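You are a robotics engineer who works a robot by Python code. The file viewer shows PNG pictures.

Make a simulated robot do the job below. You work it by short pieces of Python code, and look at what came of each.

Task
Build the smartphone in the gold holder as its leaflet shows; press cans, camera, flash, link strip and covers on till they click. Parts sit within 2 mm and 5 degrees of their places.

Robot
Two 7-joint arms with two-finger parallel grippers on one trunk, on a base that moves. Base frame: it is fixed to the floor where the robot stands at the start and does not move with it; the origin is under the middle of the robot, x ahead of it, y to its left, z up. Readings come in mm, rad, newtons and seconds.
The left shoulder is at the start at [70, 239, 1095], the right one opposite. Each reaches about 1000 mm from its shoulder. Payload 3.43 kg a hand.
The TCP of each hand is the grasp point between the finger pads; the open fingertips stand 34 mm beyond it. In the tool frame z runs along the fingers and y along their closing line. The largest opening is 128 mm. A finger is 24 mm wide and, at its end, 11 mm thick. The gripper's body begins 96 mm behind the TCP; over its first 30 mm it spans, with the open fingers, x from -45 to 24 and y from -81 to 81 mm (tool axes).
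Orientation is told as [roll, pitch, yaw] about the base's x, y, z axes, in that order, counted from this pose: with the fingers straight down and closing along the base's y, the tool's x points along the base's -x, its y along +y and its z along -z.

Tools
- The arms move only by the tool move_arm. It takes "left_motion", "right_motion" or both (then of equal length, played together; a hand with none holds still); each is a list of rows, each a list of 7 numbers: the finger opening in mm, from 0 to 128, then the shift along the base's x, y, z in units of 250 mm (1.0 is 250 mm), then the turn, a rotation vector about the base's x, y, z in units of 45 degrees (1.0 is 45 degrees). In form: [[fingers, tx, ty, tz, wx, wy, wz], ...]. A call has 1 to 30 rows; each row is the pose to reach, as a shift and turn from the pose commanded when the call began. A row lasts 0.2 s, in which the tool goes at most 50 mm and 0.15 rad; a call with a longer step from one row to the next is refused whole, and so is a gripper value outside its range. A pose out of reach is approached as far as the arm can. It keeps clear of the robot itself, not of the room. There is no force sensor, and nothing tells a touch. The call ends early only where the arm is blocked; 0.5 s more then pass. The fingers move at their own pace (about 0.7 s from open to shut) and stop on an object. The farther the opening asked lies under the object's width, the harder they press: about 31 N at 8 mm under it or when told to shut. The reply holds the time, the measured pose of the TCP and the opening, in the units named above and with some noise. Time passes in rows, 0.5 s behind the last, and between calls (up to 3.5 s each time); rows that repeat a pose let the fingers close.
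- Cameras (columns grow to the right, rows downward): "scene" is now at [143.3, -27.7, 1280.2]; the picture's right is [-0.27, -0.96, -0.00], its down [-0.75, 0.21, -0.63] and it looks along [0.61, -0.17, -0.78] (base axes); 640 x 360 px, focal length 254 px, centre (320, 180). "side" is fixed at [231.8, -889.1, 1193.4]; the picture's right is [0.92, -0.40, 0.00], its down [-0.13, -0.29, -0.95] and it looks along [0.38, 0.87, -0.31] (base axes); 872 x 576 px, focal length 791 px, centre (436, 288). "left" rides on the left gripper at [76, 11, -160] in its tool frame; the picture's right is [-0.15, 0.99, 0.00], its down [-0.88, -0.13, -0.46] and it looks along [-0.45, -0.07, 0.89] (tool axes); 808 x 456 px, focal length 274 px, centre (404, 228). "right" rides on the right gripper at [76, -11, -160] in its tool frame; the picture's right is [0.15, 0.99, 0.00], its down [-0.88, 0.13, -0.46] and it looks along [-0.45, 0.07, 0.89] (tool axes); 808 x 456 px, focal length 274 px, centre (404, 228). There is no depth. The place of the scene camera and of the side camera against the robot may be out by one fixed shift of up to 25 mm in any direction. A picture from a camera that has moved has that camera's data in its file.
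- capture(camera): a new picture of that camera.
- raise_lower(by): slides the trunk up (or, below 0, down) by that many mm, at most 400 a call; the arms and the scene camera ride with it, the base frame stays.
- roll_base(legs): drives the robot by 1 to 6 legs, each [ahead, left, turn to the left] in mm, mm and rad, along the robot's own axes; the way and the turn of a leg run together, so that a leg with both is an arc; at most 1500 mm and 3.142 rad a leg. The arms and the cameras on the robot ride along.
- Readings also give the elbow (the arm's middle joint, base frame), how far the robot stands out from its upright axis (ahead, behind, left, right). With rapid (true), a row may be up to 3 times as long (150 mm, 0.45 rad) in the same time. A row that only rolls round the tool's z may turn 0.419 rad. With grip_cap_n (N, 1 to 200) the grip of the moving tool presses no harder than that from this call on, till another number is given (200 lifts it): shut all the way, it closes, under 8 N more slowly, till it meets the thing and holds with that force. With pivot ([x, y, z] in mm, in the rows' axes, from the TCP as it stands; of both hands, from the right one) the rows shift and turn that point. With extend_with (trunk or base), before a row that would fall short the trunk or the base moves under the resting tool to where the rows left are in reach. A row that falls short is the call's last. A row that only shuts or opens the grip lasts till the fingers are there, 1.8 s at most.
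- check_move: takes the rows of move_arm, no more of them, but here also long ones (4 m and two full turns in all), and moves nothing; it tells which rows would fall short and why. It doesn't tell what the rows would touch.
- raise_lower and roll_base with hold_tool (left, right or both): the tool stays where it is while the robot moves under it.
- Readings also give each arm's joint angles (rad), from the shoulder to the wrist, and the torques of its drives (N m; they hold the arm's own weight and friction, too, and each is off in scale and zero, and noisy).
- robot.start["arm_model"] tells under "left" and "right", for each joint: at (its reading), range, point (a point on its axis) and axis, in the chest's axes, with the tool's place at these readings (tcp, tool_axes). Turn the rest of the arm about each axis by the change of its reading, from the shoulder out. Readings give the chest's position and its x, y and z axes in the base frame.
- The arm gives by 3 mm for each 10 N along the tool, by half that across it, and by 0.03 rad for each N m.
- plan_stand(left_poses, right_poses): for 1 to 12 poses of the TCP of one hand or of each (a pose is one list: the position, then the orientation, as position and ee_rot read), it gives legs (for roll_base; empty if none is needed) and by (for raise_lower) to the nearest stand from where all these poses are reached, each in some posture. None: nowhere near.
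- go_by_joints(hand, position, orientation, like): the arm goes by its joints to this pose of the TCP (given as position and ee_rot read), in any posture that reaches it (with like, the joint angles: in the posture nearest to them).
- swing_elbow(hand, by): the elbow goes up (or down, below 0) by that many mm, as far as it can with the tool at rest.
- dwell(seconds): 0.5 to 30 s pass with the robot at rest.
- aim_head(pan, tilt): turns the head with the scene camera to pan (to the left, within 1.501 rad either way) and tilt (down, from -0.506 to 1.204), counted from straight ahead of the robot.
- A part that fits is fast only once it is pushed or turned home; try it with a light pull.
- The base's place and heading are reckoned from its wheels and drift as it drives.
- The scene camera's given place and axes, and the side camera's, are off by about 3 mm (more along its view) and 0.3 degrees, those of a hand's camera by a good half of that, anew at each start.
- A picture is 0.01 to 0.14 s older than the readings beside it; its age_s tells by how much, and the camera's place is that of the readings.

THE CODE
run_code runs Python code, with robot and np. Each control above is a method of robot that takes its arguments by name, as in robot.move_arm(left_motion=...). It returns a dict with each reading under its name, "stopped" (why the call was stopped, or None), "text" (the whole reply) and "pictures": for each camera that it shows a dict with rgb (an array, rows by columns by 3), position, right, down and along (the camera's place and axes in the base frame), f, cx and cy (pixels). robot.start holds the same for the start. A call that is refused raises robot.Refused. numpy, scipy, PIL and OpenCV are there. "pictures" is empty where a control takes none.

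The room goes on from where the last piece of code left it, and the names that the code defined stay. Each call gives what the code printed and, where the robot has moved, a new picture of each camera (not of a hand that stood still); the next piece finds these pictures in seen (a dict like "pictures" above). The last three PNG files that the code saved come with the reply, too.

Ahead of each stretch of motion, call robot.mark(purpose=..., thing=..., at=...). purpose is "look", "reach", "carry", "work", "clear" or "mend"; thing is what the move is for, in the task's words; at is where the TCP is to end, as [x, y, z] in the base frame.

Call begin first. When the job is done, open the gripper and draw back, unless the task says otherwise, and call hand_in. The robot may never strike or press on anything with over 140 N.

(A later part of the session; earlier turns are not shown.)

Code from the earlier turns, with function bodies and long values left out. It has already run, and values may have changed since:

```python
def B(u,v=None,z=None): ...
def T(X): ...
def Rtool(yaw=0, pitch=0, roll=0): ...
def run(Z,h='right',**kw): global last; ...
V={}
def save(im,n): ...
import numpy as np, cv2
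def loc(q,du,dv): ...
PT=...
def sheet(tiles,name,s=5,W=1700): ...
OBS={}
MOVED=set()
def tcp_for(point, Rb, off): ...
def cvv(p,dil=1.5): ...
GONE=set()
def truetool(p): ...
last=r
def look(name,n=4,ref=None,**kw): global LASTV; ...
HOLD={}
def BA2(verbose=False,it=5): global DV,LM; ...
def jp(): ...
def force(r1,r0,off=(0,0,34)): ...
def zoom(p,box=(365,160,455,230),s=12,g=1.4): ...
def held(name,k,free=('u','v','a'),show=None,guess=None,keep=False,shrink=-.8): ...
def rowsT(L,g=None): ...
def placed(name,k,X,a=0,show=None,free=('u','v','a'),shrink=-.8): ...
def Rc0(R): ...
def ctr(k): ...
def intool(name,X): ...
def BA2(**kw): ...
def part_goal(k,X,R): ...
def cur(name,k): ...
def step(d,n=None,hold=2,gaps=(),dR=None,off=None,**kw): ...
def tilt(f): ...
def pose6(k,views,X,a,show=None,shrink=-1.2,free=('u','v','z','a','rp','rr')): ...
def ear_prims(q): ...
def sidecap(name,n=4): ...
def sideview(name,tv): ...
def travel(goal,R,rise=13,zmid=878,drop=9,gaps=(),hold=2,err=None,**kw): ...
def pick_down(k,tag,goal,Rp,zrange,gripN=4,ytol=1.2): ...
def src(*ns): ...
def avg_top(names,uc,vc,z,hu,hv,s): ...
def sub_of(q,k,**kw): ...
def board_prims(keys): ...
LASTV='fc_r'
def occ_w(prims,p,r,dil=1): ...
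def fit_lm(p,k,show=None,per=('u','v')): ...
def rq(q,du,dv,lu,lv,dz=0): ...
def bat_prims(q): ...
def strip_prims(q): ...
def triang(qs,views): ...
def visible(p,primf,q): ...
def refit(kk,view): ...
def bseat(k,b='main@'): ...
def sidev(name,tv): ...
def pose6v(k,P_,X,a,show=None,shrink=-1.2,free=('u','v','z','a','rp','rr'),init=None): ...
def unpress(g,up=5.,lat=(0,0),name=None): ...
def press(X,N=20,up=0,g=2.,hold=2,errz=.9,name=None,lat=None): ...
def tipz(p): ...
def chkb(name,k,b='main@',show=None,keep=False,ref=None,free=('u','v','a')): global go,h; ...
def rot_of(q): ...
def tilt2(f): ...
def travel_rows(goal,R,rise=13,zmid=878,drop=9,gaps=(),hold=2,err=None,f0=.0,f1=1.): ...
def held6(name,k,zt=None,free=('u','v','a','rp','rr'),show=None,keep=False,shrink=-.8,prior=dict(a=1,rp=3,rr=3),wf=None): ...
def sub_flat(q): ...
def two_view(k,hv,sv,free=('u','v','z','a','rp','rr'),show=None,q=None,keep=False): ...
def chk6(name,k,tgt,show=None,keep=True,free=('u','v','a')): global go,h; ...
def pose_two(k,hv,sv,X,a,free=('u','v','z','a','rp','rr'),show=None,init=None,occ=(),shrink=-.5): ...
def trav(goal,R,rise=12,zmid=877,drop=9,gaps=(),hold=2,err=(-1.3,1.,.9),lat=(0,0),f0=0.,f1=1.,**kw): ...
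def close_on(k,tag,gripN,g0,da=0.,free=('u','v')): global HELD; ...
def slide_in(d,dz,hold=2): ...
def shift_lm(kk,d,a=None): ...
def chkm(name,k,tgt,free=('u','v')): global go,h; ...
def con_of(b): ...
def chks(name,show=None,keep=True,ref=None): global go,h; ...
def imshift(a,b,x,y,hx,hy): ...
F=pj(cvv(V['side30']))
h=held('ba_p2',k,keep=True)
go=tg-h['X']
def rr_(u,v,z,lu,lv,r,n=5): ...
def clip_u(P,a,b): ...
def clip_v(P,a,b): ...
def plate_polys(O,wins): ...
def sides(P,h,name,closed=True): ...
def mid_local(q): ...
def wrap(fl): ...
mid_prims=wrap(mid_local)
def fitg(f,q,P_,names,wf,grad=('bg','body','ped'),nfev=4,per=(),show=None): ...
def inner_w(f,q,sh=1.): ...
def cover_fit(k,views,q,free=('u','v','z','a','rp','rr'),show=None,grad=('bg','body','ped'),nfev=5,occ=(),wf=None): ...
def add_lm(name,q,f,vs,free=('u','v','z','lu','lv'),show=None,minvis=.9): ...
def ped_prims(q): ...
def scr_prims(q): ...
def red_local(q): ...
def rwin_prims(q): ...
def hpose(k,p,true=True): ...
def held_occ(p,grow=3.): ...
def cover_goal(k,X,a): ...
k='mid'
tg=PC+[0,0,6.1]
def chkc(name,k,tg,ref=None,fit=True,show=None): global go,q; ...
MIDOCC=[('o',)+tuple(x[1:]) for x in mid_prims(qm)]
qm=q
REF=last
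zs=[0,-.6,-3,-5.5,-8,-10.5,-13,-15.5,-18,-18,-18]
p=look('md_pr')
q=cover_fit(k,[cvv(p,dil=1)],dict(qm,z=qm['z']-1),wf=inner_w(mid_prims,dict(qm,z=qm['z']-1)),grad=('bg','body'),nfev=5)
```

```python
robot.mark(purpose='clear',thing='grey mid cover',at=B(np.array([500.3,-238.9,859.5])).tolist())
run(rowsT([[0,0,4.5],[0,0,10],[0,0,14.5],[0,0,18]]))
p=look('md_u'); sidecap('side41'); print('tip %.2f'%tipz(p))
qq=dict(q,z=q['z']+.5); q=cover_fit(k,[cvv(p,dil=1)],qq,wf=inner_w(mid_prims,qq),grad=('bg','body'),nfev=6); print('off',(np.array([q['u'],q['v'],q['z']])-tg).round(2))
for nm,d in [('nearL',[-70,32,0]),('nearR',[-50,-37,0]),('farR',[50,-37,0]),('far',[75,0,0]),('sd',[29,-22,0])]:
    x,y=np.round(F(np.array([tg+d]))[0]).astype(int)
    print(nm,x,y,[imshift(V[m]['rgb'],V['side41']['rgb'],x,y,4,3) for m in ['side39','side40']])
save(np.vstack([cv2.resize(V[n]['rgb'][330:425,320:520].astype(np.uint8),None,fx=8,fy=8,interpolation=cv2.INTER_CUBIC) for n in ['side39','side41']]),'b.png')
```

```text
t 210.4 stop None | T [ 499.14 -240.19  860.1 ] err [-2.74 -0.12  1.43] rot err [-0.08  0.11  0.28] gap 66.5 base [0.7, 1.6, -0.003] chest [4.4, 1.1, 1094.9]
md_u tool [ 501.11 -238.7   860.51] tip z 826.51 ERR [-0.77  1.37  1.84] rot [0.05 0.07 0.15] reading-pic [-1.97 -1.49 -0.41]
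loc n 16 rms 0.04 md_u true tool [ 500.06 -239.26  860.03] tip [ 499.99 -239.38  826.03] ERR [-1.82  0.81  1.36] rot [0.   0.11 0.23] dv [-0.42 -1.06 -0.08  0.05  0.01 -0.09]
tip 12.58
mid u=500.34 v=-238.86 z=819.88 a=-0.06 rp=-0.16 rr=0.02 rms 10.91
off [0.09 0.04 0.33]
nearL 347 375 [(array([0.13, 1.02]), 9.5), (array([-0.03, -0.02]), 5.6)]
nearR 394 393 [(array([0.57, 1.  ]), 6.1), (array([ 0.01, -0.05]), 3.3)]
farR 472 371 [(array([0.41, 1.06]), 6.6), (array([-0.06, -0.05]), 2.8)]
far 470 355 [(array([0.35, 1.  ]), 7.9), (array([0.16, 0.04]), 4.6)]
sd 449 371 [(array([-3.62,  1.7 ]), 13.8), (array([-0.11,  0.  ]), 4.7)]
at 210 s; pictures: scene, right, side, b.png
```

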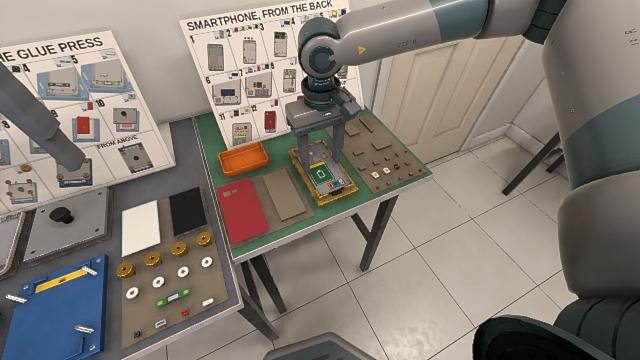

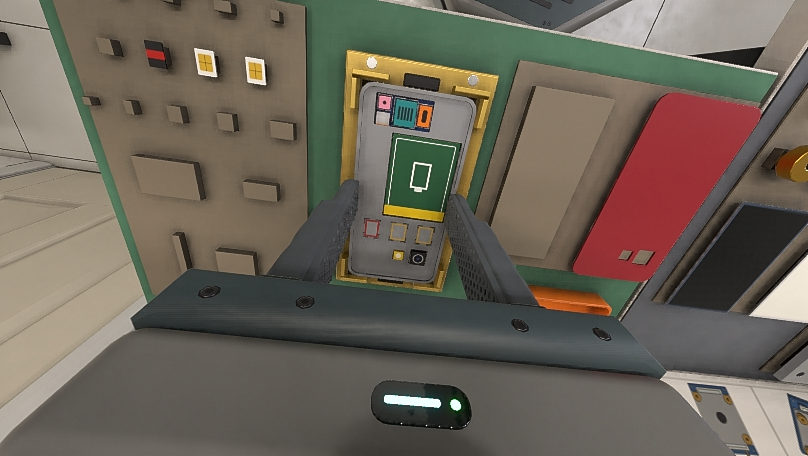

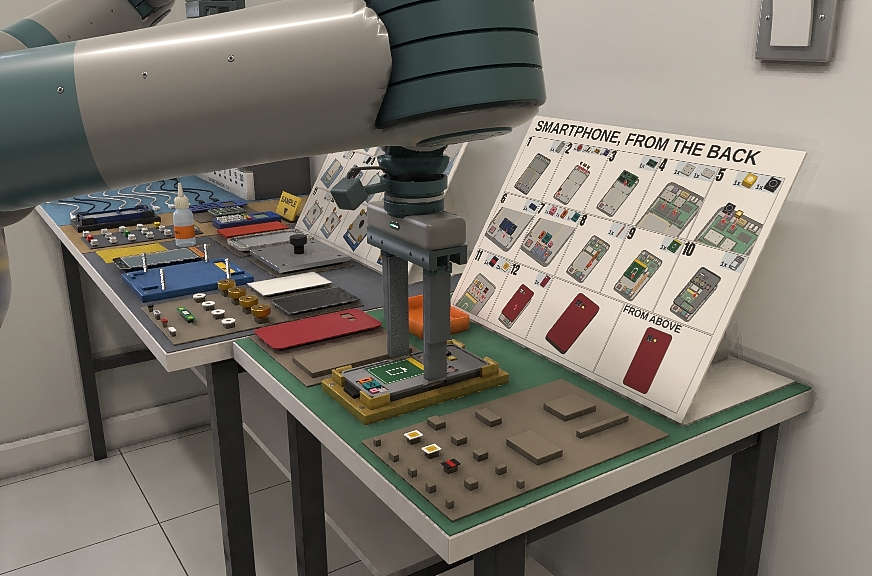

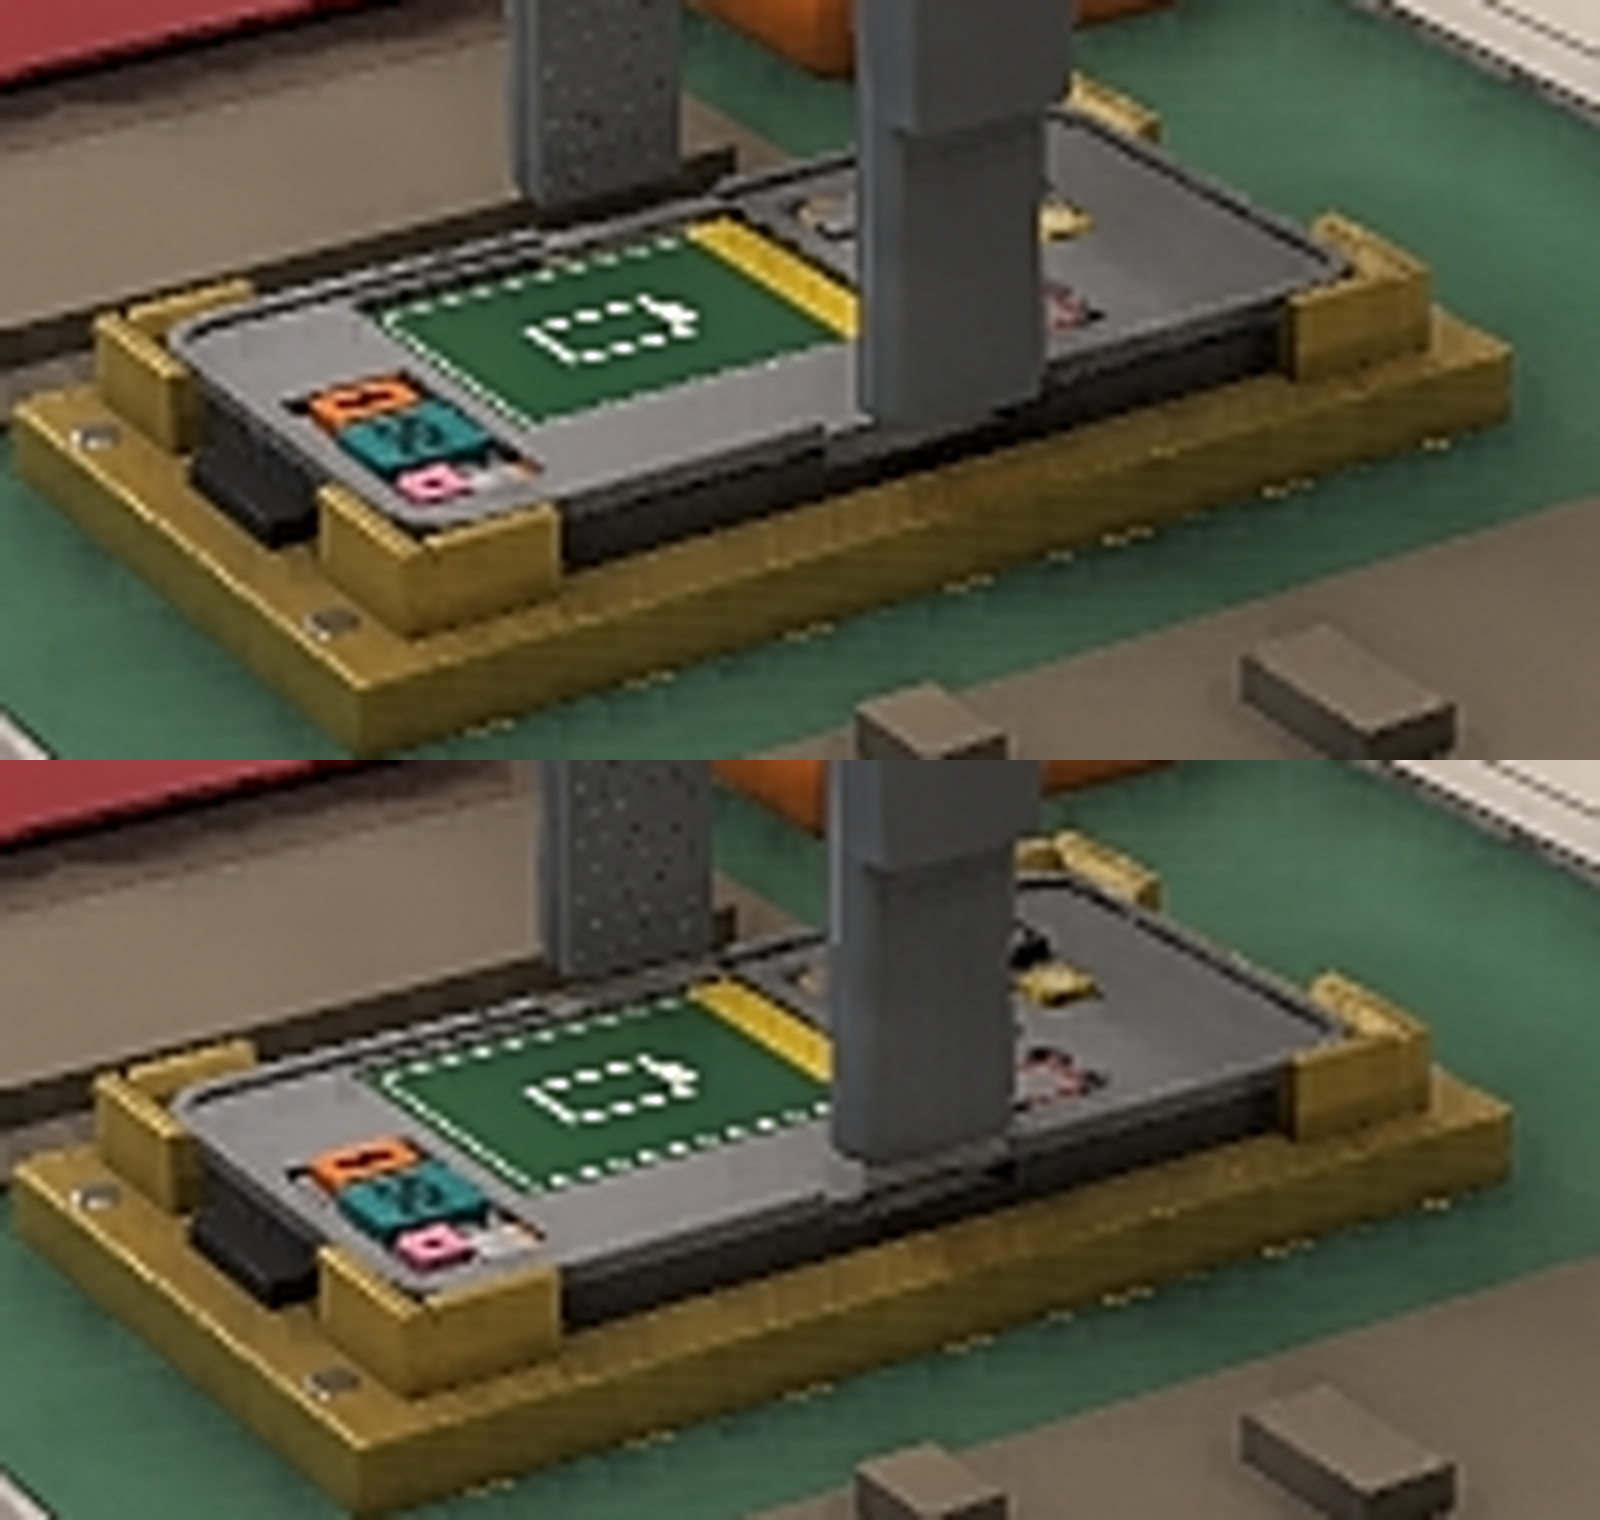

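```python
qm=dict(q,z=819.8,rp=0.,rr=0.); MIDOCC=[('o',)+tuple(x[1:]) for x in mid_prims(qm)]
PT['mid@']=dict(qm); GONE.add('mid@')
for kk in ['bat@']: PT[kk]['mask']=list(PT[kk]['mask0'])+MIDOCC
for kk in ['usb@','spk@','mic@','cam@','flash@']: PT[kk]['mask']=list(PT[kk]['mask0'])
for kk,dv_ in (('m_sd',-22),('m_sim1',0),('m_sim2',22)):
    u_,v_=loc(qm,29.,dv_); PT[kk].update(u=u_,v=v_,z=qm['z'],a=qm['a']); LM[kk]=ctr(kk); OBS[kk]={}; MOVED.discard(kk)
    print(kk,LM[kk].round(2),[(lambda a:(round(a['u']-u_,2),round(a['v']-v_,2)))(fit_lm(cvv(V[n]),kk)) for n in ['md_u','md_pr']])
print({kk:HOLD[kk]['off'].round(2).tolist() for kk in HOLD if 'off' in HOLD[kk]})
k='sd'; Rp=Rtool(0); goal=tcp_for(ctr(k),Rp,[0,0,33.5])
robot.mark(purpose='reach',thing='SD card',at=goal.tolist())
trav(goal,Rp,rise=6,zmid=870,drop=14,gaps=((1,16.5),),err=(-1.6,.5,.7))
p=look('sd_d',ref='md_u'); print('in tool',intool('sd_d',ctr(k)).round(2)); jp()
save(zoom(p),'a.png')
```

```text
m_sd [ 529.32 -260.89  819.8 ] [(np.float64(0.03), np.float64(-0.06)), (np.float64(0.01), np.float64(-0.05))]
m_sim1 [ 529.34 -238.89  819.8 ] [(np.float64(0.01), np.float64(-0.0)), (np.float64(-0.01), np.float64(-0.01))]
m_sim2 [ 529.36 -216.89  819.8 ] [(np.float64(0.02), np.float64(0.0)), (np.float64(-0.07), np.float64(-0.03))]
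{'motor': [8.22, 0.08, 32.6], 'sensor': [-8.55, 0.05, 33.8], 'ear': [-8.33, 0.09, 34.3], 'fcam': [-8.85, 0.08, 33.0], 'main': [0.3, 0.21, 33.44], 'can1': [1.38, 0.06, 33.68], 'can2': [0.09, 0.05, 33.45], 'flash': [3.14, 0.18, 32.12], 'cam': [-0.64, 0.09, 32.61], 'sub': [14.54, 0.41, 32.94], 'mic': [6.2, 0.03, 32.94], 'usb': [1.34, 0.03, 32.56], 'spk': [0.55, 0.09, 33.65], 'strip': [0.06, 0.17, 33.05], 'bat': [0.48, 0.0, 33.42], 'mid': [0.01, 0.06, 31.82]}
rows 11
t 212.7 stop None | T [ 428.52 -412.72  844.9 ] err [-1.67 -0.04  1.51] rot err [-0.08  0.   -0.1 ] gap 16.9 base [0.6, 1.5, -0.003] chest [3.1, -0.2, 1093.9]
sd_d tool [ 428.29 -411.79  845.22] tip z 811.22 ERR [-1.9   0.89  1.83] rot [0.04 0.03 0.02] reading-pic [ 0.23 -0.93 -0.32]
loc n 10 rms 0.08 sd_d true tool [ 428.6  -412.36  844.8 ] tip [ 428.58 -412.35  810.8 ] ERR [-1.6   0.33  1.41] rot [-0.06  0.03 -0.02] dv [-0.27  0.05  0.48  0.02 -0.11 -0.01]
in tool [-0.01  0.16 34.21]
[1.847, 1.073, -1.958, 2.149, -1.543, 1.379, -2.269] [17.01, -4.57, 8.55, -1.49, -0.11, -0.3, 0.15] [296.6, -602.0, 1146.1]
at 213 s; pictures: scene, right, side, a.png
```

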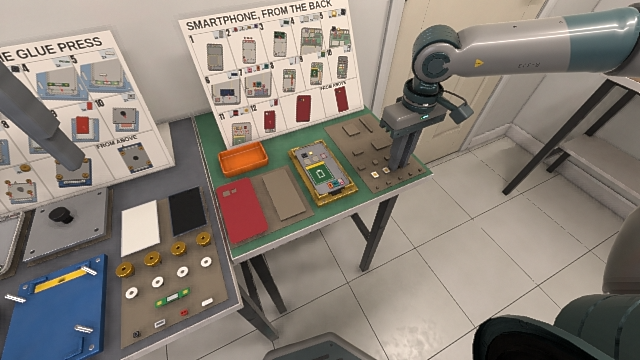

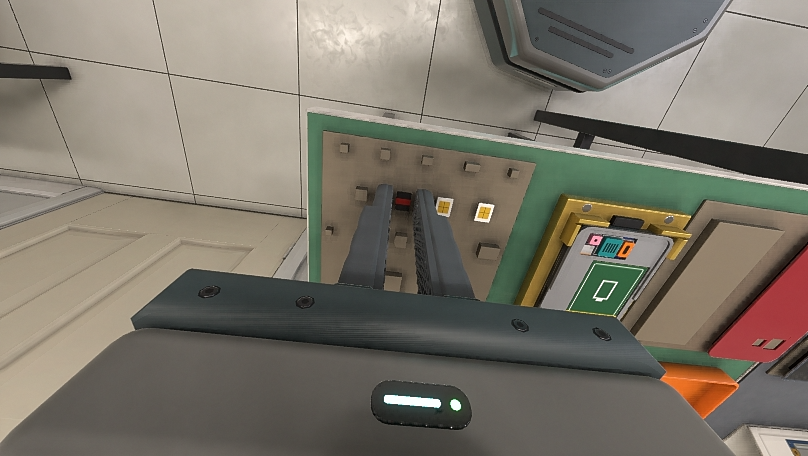

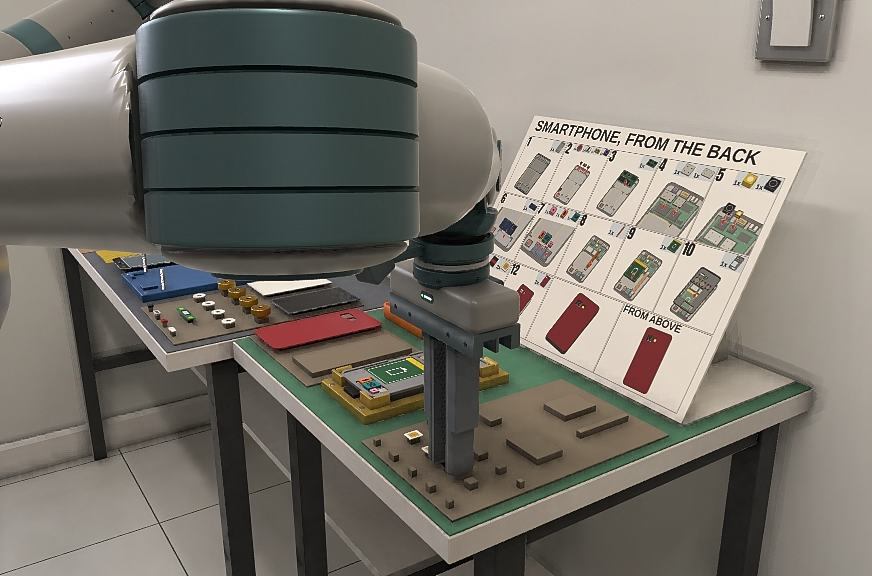

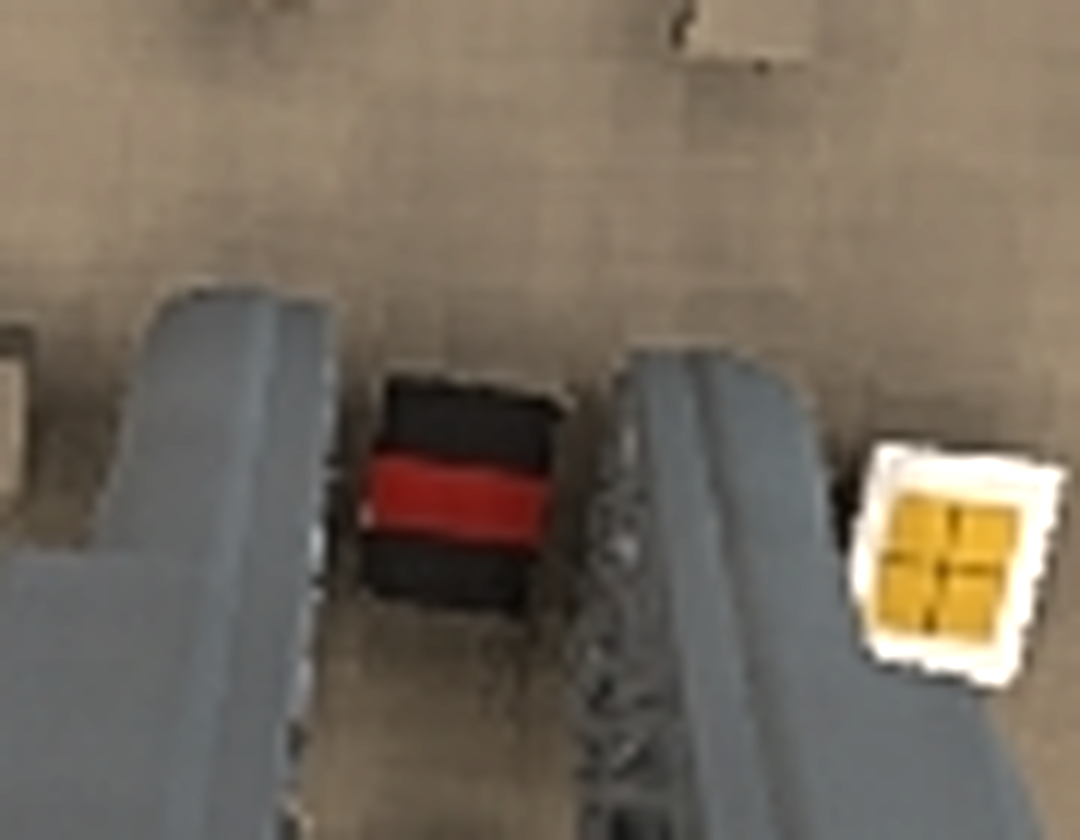

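```python
k='sd'; tiles=[]; PT['sd'].update(z=810.45,h=1.0,lu=14.9,lv=10.9); LM['sd']=ctr('sd')
Z=rowsT([[0,.1,-.9]]*2); Z[1,0]=0; MOVED.add(k); run(Z,grip_cap_n=4); jp()
p=look('sd_g'); g=intool('sd_g',ctr(k)); print('in tool',g.round(2))
HOLD[k]=dict(da=0.); held('sd_g',k,guess=[g[0],0,g[2]],show=tiles,free=('u','v')); HELD=k
save(zoom(p),'a.png'); sheet(tiles,'b.png',s=12)
```

```text
t 213.6 stop None | T [ 429.72 -411.1   844.  ] err [-0.48  1.48  1.51] rot err [-0.08  0.11 -0.1 ] gap 10.4 base [0.6, 1.5, -0.003] chest [3.1, -0.1, 1093.9]
[1.845, 1.073, -1.958, 2.147, -1.541, 1.379, -2.269] [16.79, -4.05, 8.18, -1.3, 0.07, -0.2, 0.0] [295.3, -600.9, 1145.3]
sd_g tool [ 428.33 -411.15  844.39] tip z 810.39 ERR [-1.87  1.43  1.9 ] rot [ 0.09  0.06 -0.06] reading-pic [ 1.39  0.05 -0.39]
loc n 8 rms 0.05 sd_g true tool [ 428.67 -412.27  843.8 ] tip [ 428.62 -412.23  809.8 ] ERR [-1.52  0.32  1.3 ] rot [-0.03  0.08 -0.05] dv [-0.84  0.02  0.61  0.04 -0.1  -0.06]
in tool [ 0.03  0.05 33.35]
held sd tool off [-0.16 -0.05 33.35] da 0.00 rms 2.3 at [ 428.78 -412.28  810.45] yaw -0.05
at 214 s; pictures: scene, right, side, a.png, b.png
```

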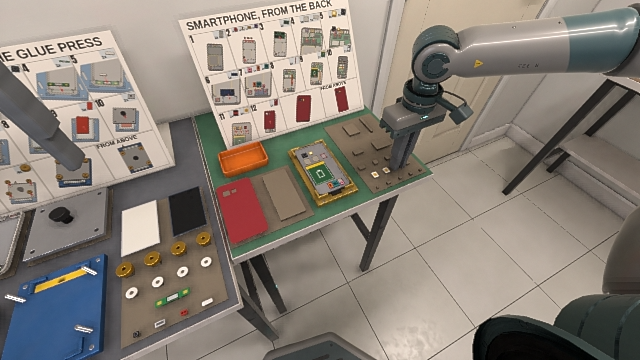

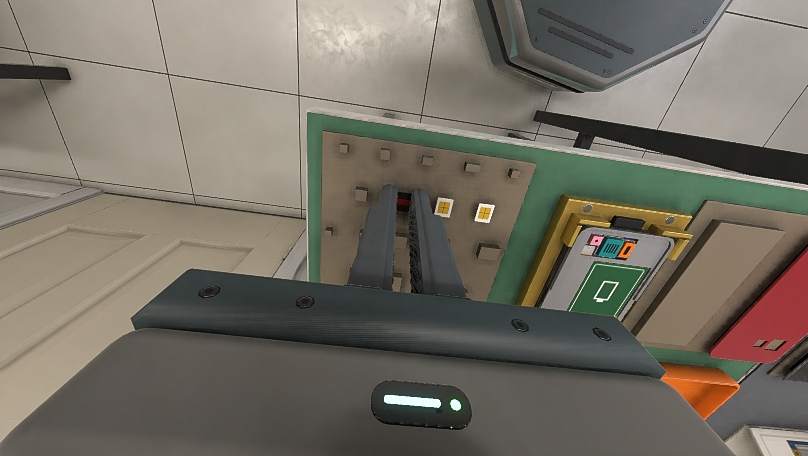

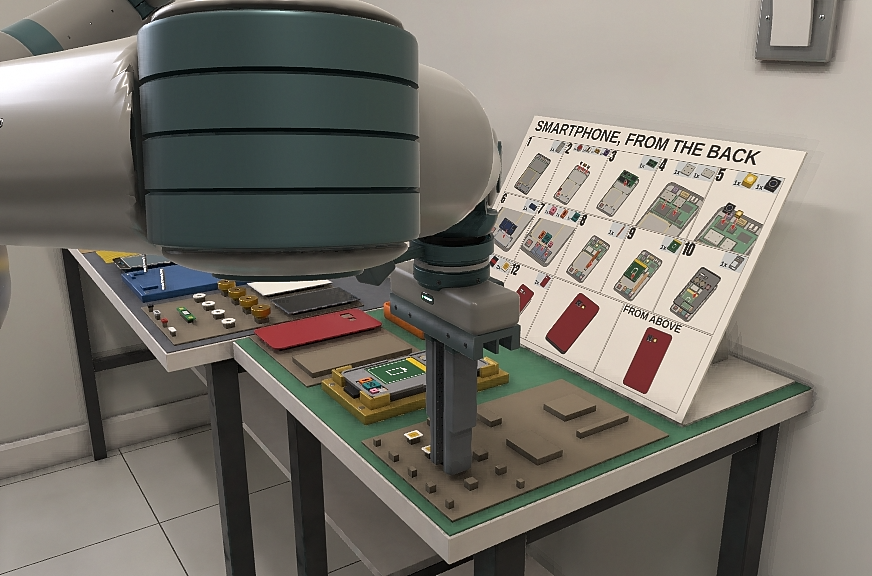

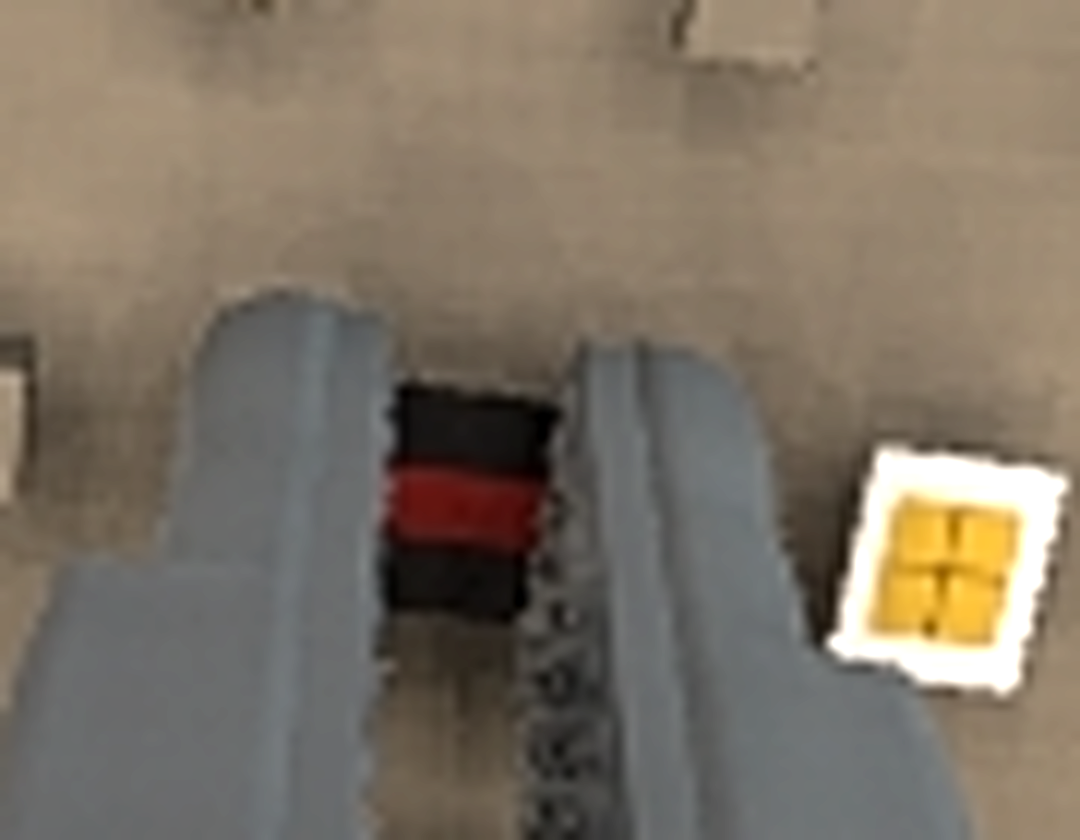

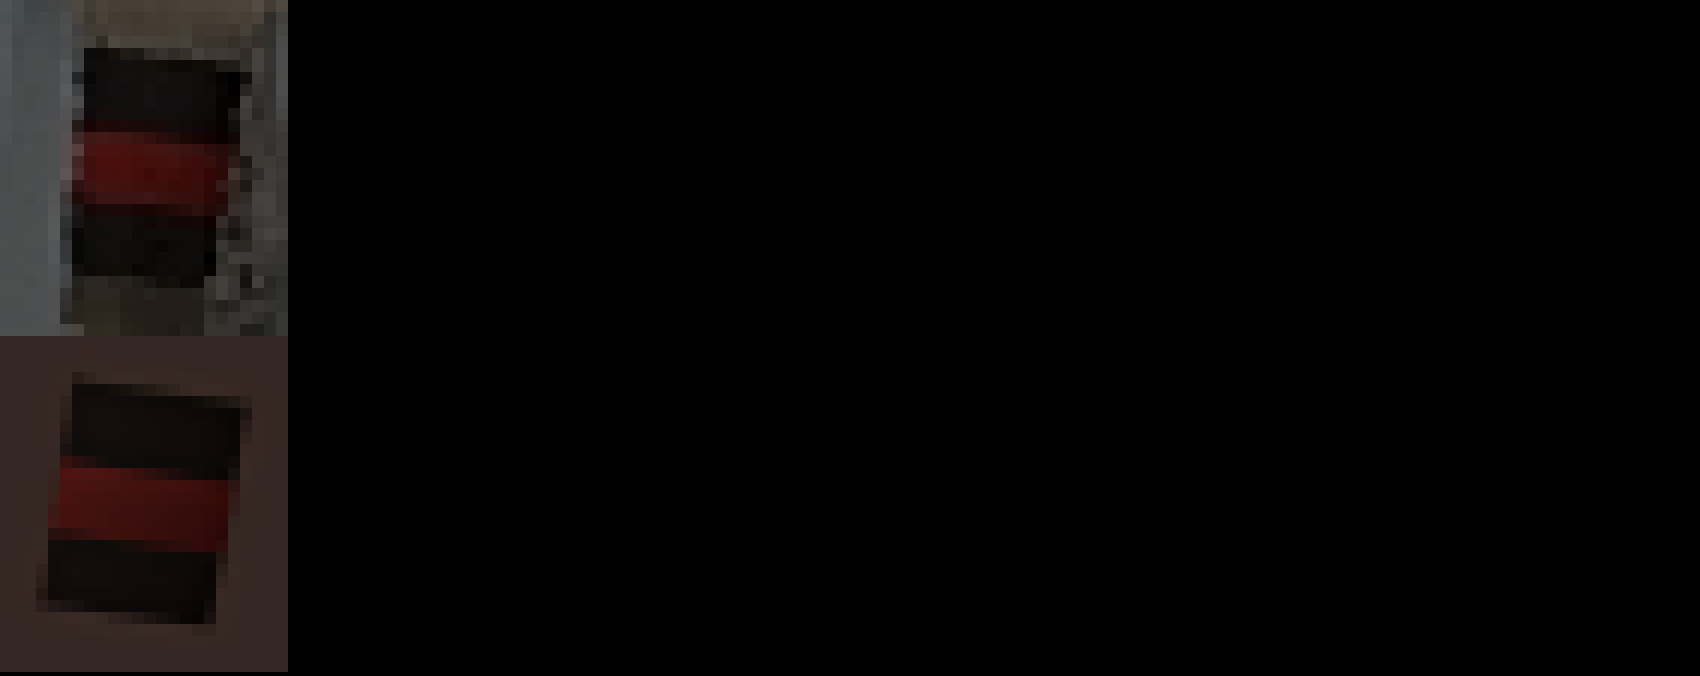

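```python
ZP=qm['z']
def tipp(p): pos,R=truetool(p); return T(pos+35.15*R[:,2])[2]-ZP
def chkk(name,k,tgt,ref=None,free=('u','v'),show=None):
    global go,h
    p=look(name,ref=ref); h=held(name,k,keep=True,free=free,show=show); go=tgt-h['X']; print('to go',go.round(2),'tip over plate %.2f'%tipp(p),'F',force(last,REF)[0].round(1)); return p
k='sd'; tg=LM['m_sd']+[0,0,1.0]; Rq=Rtool(qm['a']); goal=part_goal(k,tg,Rq); goal[2]=ZP+4.2+35.15
robot.mark(purpose='carry',thing='SD card',at=(goal-[0,0,2.2]).tolist())
trav(goal,Rq,rise=15,zmid=874,drop=8,err=(-1.4,1.0,.9)); GONE.add('m_sd'); REF=last
p=chkk('sd_p1',k,tg,ref='md_u')
save(zoom(p,(365,160,475,235),11),'a.png')
```

```text
rows 11
t 216.2 stop None | T [ 529.79 -261.17  859.3 ] err [-0.78  0.66  1.05] rot err [-0.08  0.11 -0.05] gap 10.4 base [0.6, 1.5, -0.003] chest [4.6, -0.4, 1092.2]
sd_p1 tool [ 529.22 -260.68  859.97] tip z 825.97 ERR [-1.34  1.16  1.72] rot [ 0.02  0.21 -0.03] reading-pic [ 0.56 -0.49 -0.67]
loc n 12 rms 0.05 sd_p1 true tool [ 529.72 -260.83  859.31] tip [ 529.63 -260.8   825.31] ERR [-0.85  1.01  1.06] rot [-0.03  0.15  0.02] dv [-0.14 -0.05  0.8  -0.05 -0.02 -0.07]
held sd tool off [-0.13 -0.01 33.35] da 0.00 rms 2.6 at [ 529.78 -260.85  825.96] yaw -0.03
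to go [-0.46 -0.04 -5.16] tip over plate 4.36 F [0. 0. 0.]
at 216 s; pictures: scene, right, side, a.png
```

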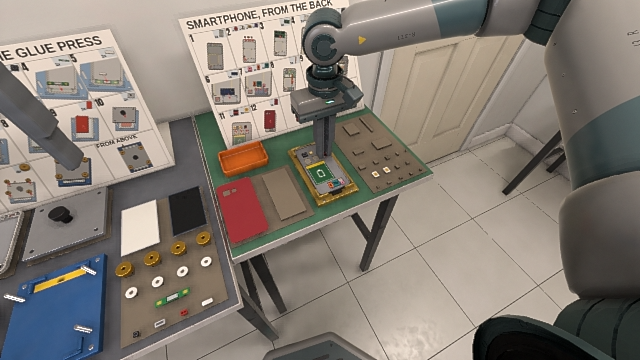

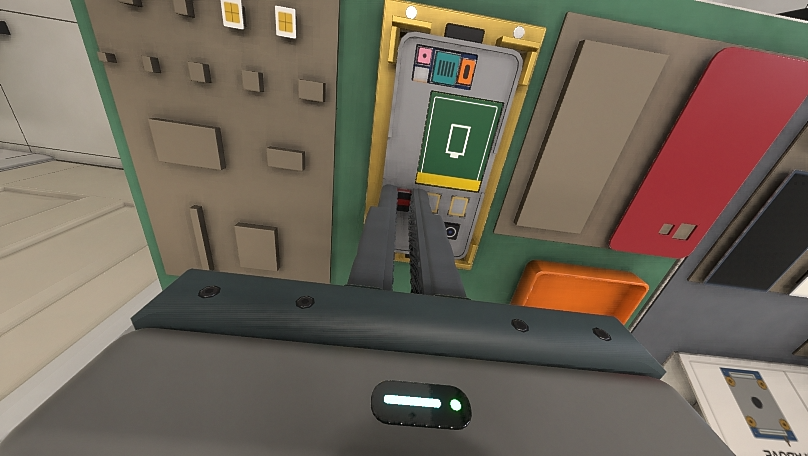

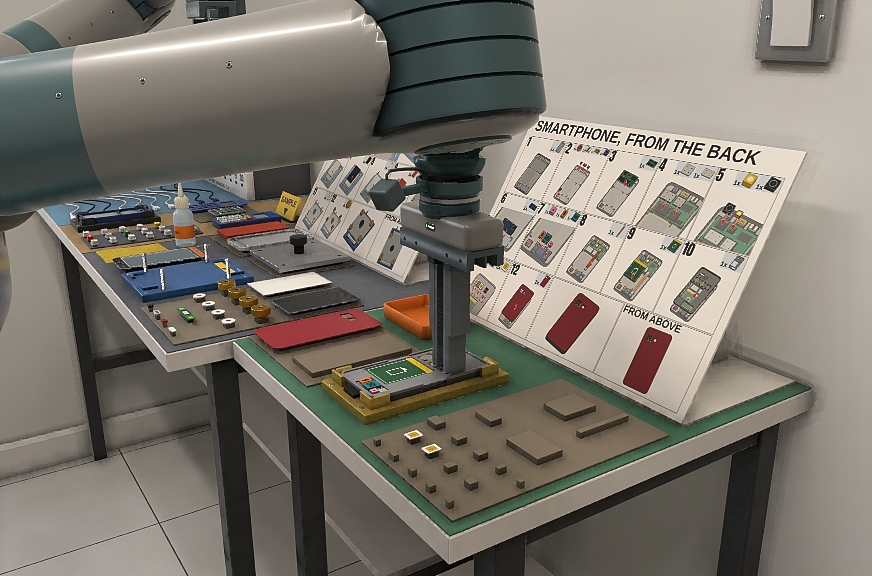

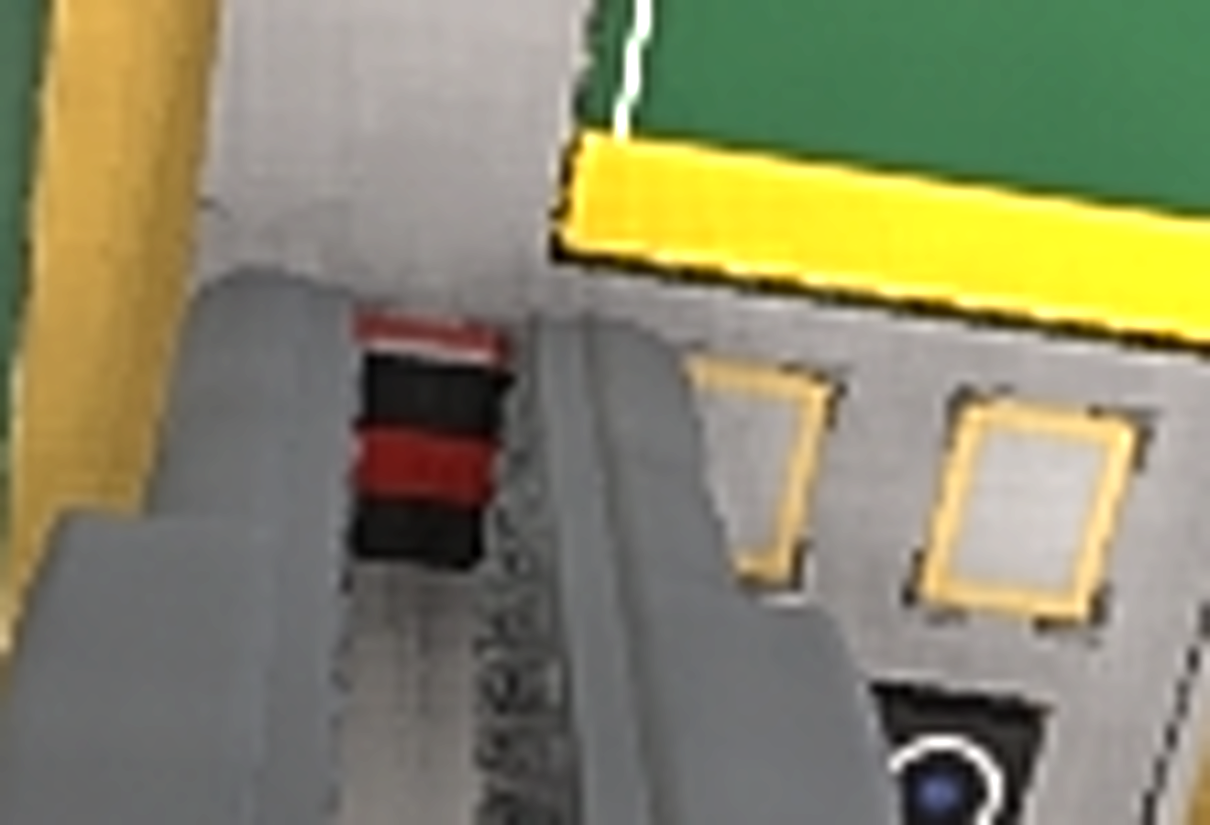

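```python
step([-.4,-.05,-2.4],n=1)
p=chkk('sd_p2',k,tg)
save(zoom(p,(365,160,475,235),11),'a.png')
```

```text
step [-0.4  -0.05 -2.4 ]
t 216.8 stop None | T [ 528.45 -261.25  856.1 ] err [-1.71  0.64  0.25] rot err [-0.08  0.11 -0.05] gap 10.4 base [0.6, 1.5, -0.003] chest [4.7, -0.4, 1092.2]
sd_p2 tool [ 528.1  -260.16  856.08] tip z 822.08 ERR [-2.07  1.73  0.23] rot [-0.08  0.2  -0.05] reading-pic [ 0.36 -1.08  0.02]
loc n 12 rms 0.05 sd_p2 true tool [ 528.59 -261.    856.62] tip [ 528.52 -260.98  822.62] ERR [-1.57  0.89  0.77] rot [-0.03  0.13  0.01] dv [-1.08  0.34 -0.32 -0.07  0.06 -0.04]
held sd tool off [-0.13 -0.05 33.35] da 0.00 rms 2.8 at [ 528.67 -261.02  823.27] yaw -0.05
to go [ 0.65  0.14 -2.47] tip over plate 1.67 F [-0.1  0.6 -1.9]
at 217 s; pictures: scene, side, a.png
```

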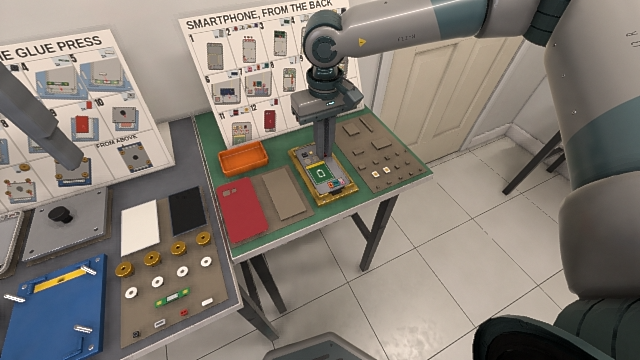

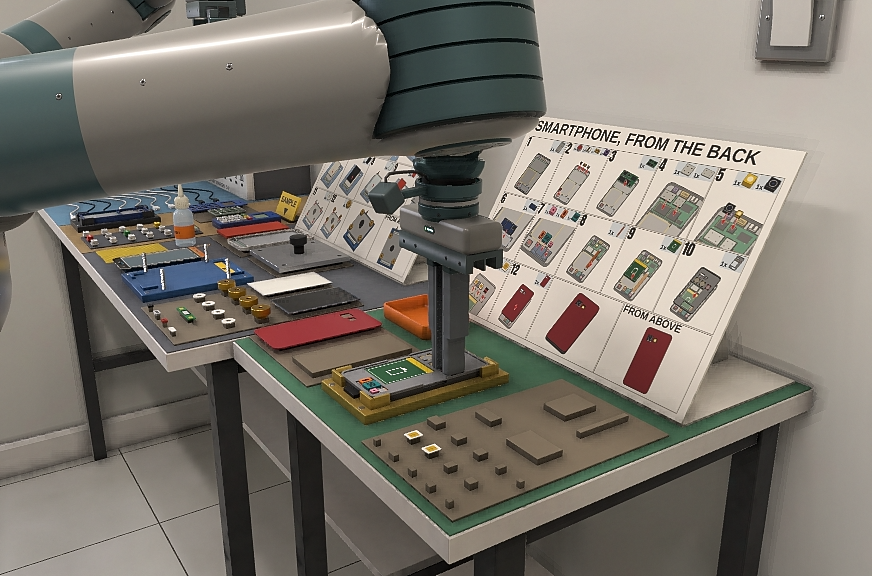

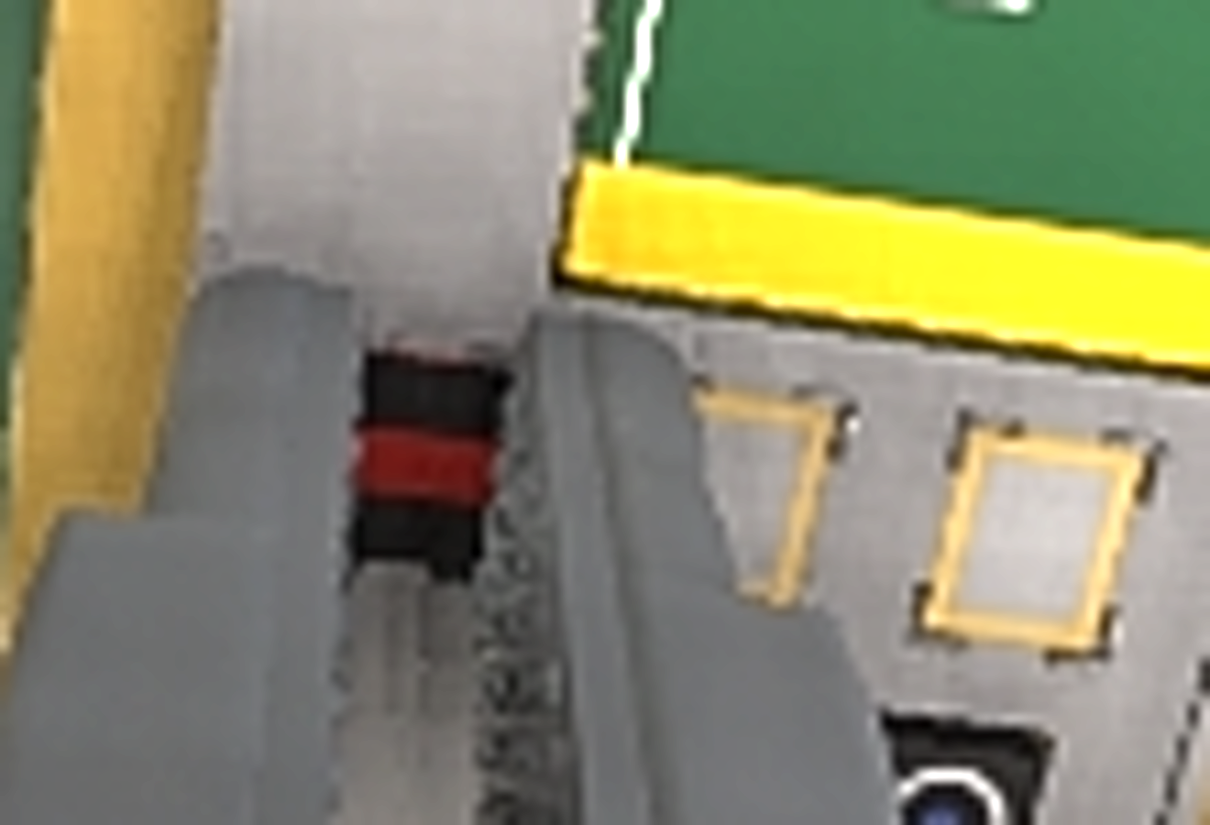

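```python
step([.6,.1,.1],n=1)
p=chkk('sd_p3',k,tg)
```

```text
step [0.6 0.1 0.1]
t 217.5 stop None | T [ 529.49 -261.12  855.9 ] err [-1.27  0.67 -0.05] rot err [-0.08  0.11 -0.05] gap 10.4 base [0.6, 1.5, -0.003] chest [4.7, -0.4, 1092.2]
sd_p3 tool [ 530.37 -260.7   857.32] tip z 823.32 ERR [-0.4   1.09  1.37] rot [-0.01  0.1  -0.03] reading-pic [-0.88 -0.43 -1.42]
loc n 12 rms 0.05 sd_p3 true tool [ 529.29 -260.69  856.63] tip [ 529.21 -260.66  822.63] ERR [-1.47  1.1   0.68] rot [-0.03  0.14  0.01] dv [ 0.14 -1.11  0.13  0.05  0.01 -0.05]
held sd tool off [-0.13 -0.04 33.35] da 0.00 rms 2.6 at [ 529.37 -260.71  823.28] yaw -0.04
to go [-0.05 -0.18 -2.48] tip over plate 1.68 F [-0.1  0.4 -1.8]
at 218 s; pictures: scene, side
```

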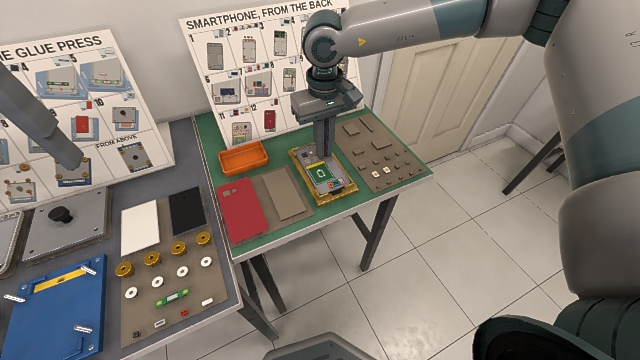

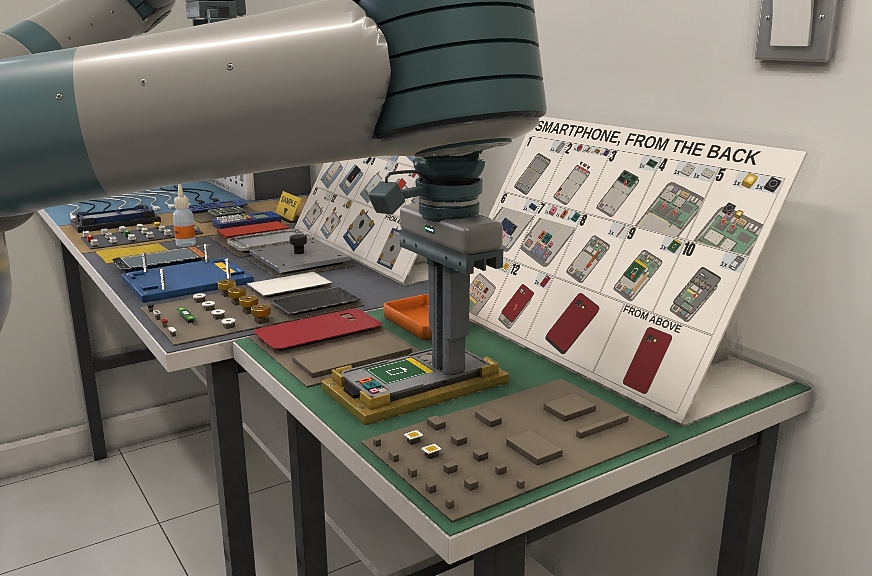

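```python
robot.mark(purpose='clear',thing='SD card',at=(truetool(V[LASTV])[0]+[0,0,4]).tolist())
run(rowsT([[0,0,0],[0,0,1],[0,0,4]],g=15.)); HELD=None
p=look('sd_r'); sidecap('side42'); tiles=[]
q=placed('sd_r',k,tg,qm['a'],show=tiles)
save(zoom(p,(365,160,475,235),11),'a.png')
save(cv2.resize(V['side42']['rgb'][345:390,415:485].astype(np.uint8),None,fx=14,fy=14,interpolation=cv2.INTER_CUBIC),'b.png')
```

```text
t 218.7 stop None | T [ 528.91 -259.8   859.6 ] err [-1.86  1.99 -0.35] rot err [-0.14  0.23  0.13] gap 15.0 base [0.6, 1.5, -0.003] chest [4.6, -0.4, 1092.2]
sd_r tool [ 530.23 -261.16  859.16] tip z 825.16 ERR [-0.54  0.63 -0.79] rot [-0.04  0.21  0.09] reading-pic [-1.32  1.35  0.44]
loc n 12 rms 0.04 sd_r true tool [ 529.43 -261.08  859.92] tip [ 529.3  -261.06  825.92] ERR [-1.34  0.71 -0.03] rot [-0.05  0.21  0.02] dv [ 0.31 -0.35 -1.03  0.   -0.04  0.06]
placed sd off seat [-0.1   0.23  0.  ] yaw -0.26 rms 4.3
at 219 s; pictures: scene, right, side, a.png, b.png
```

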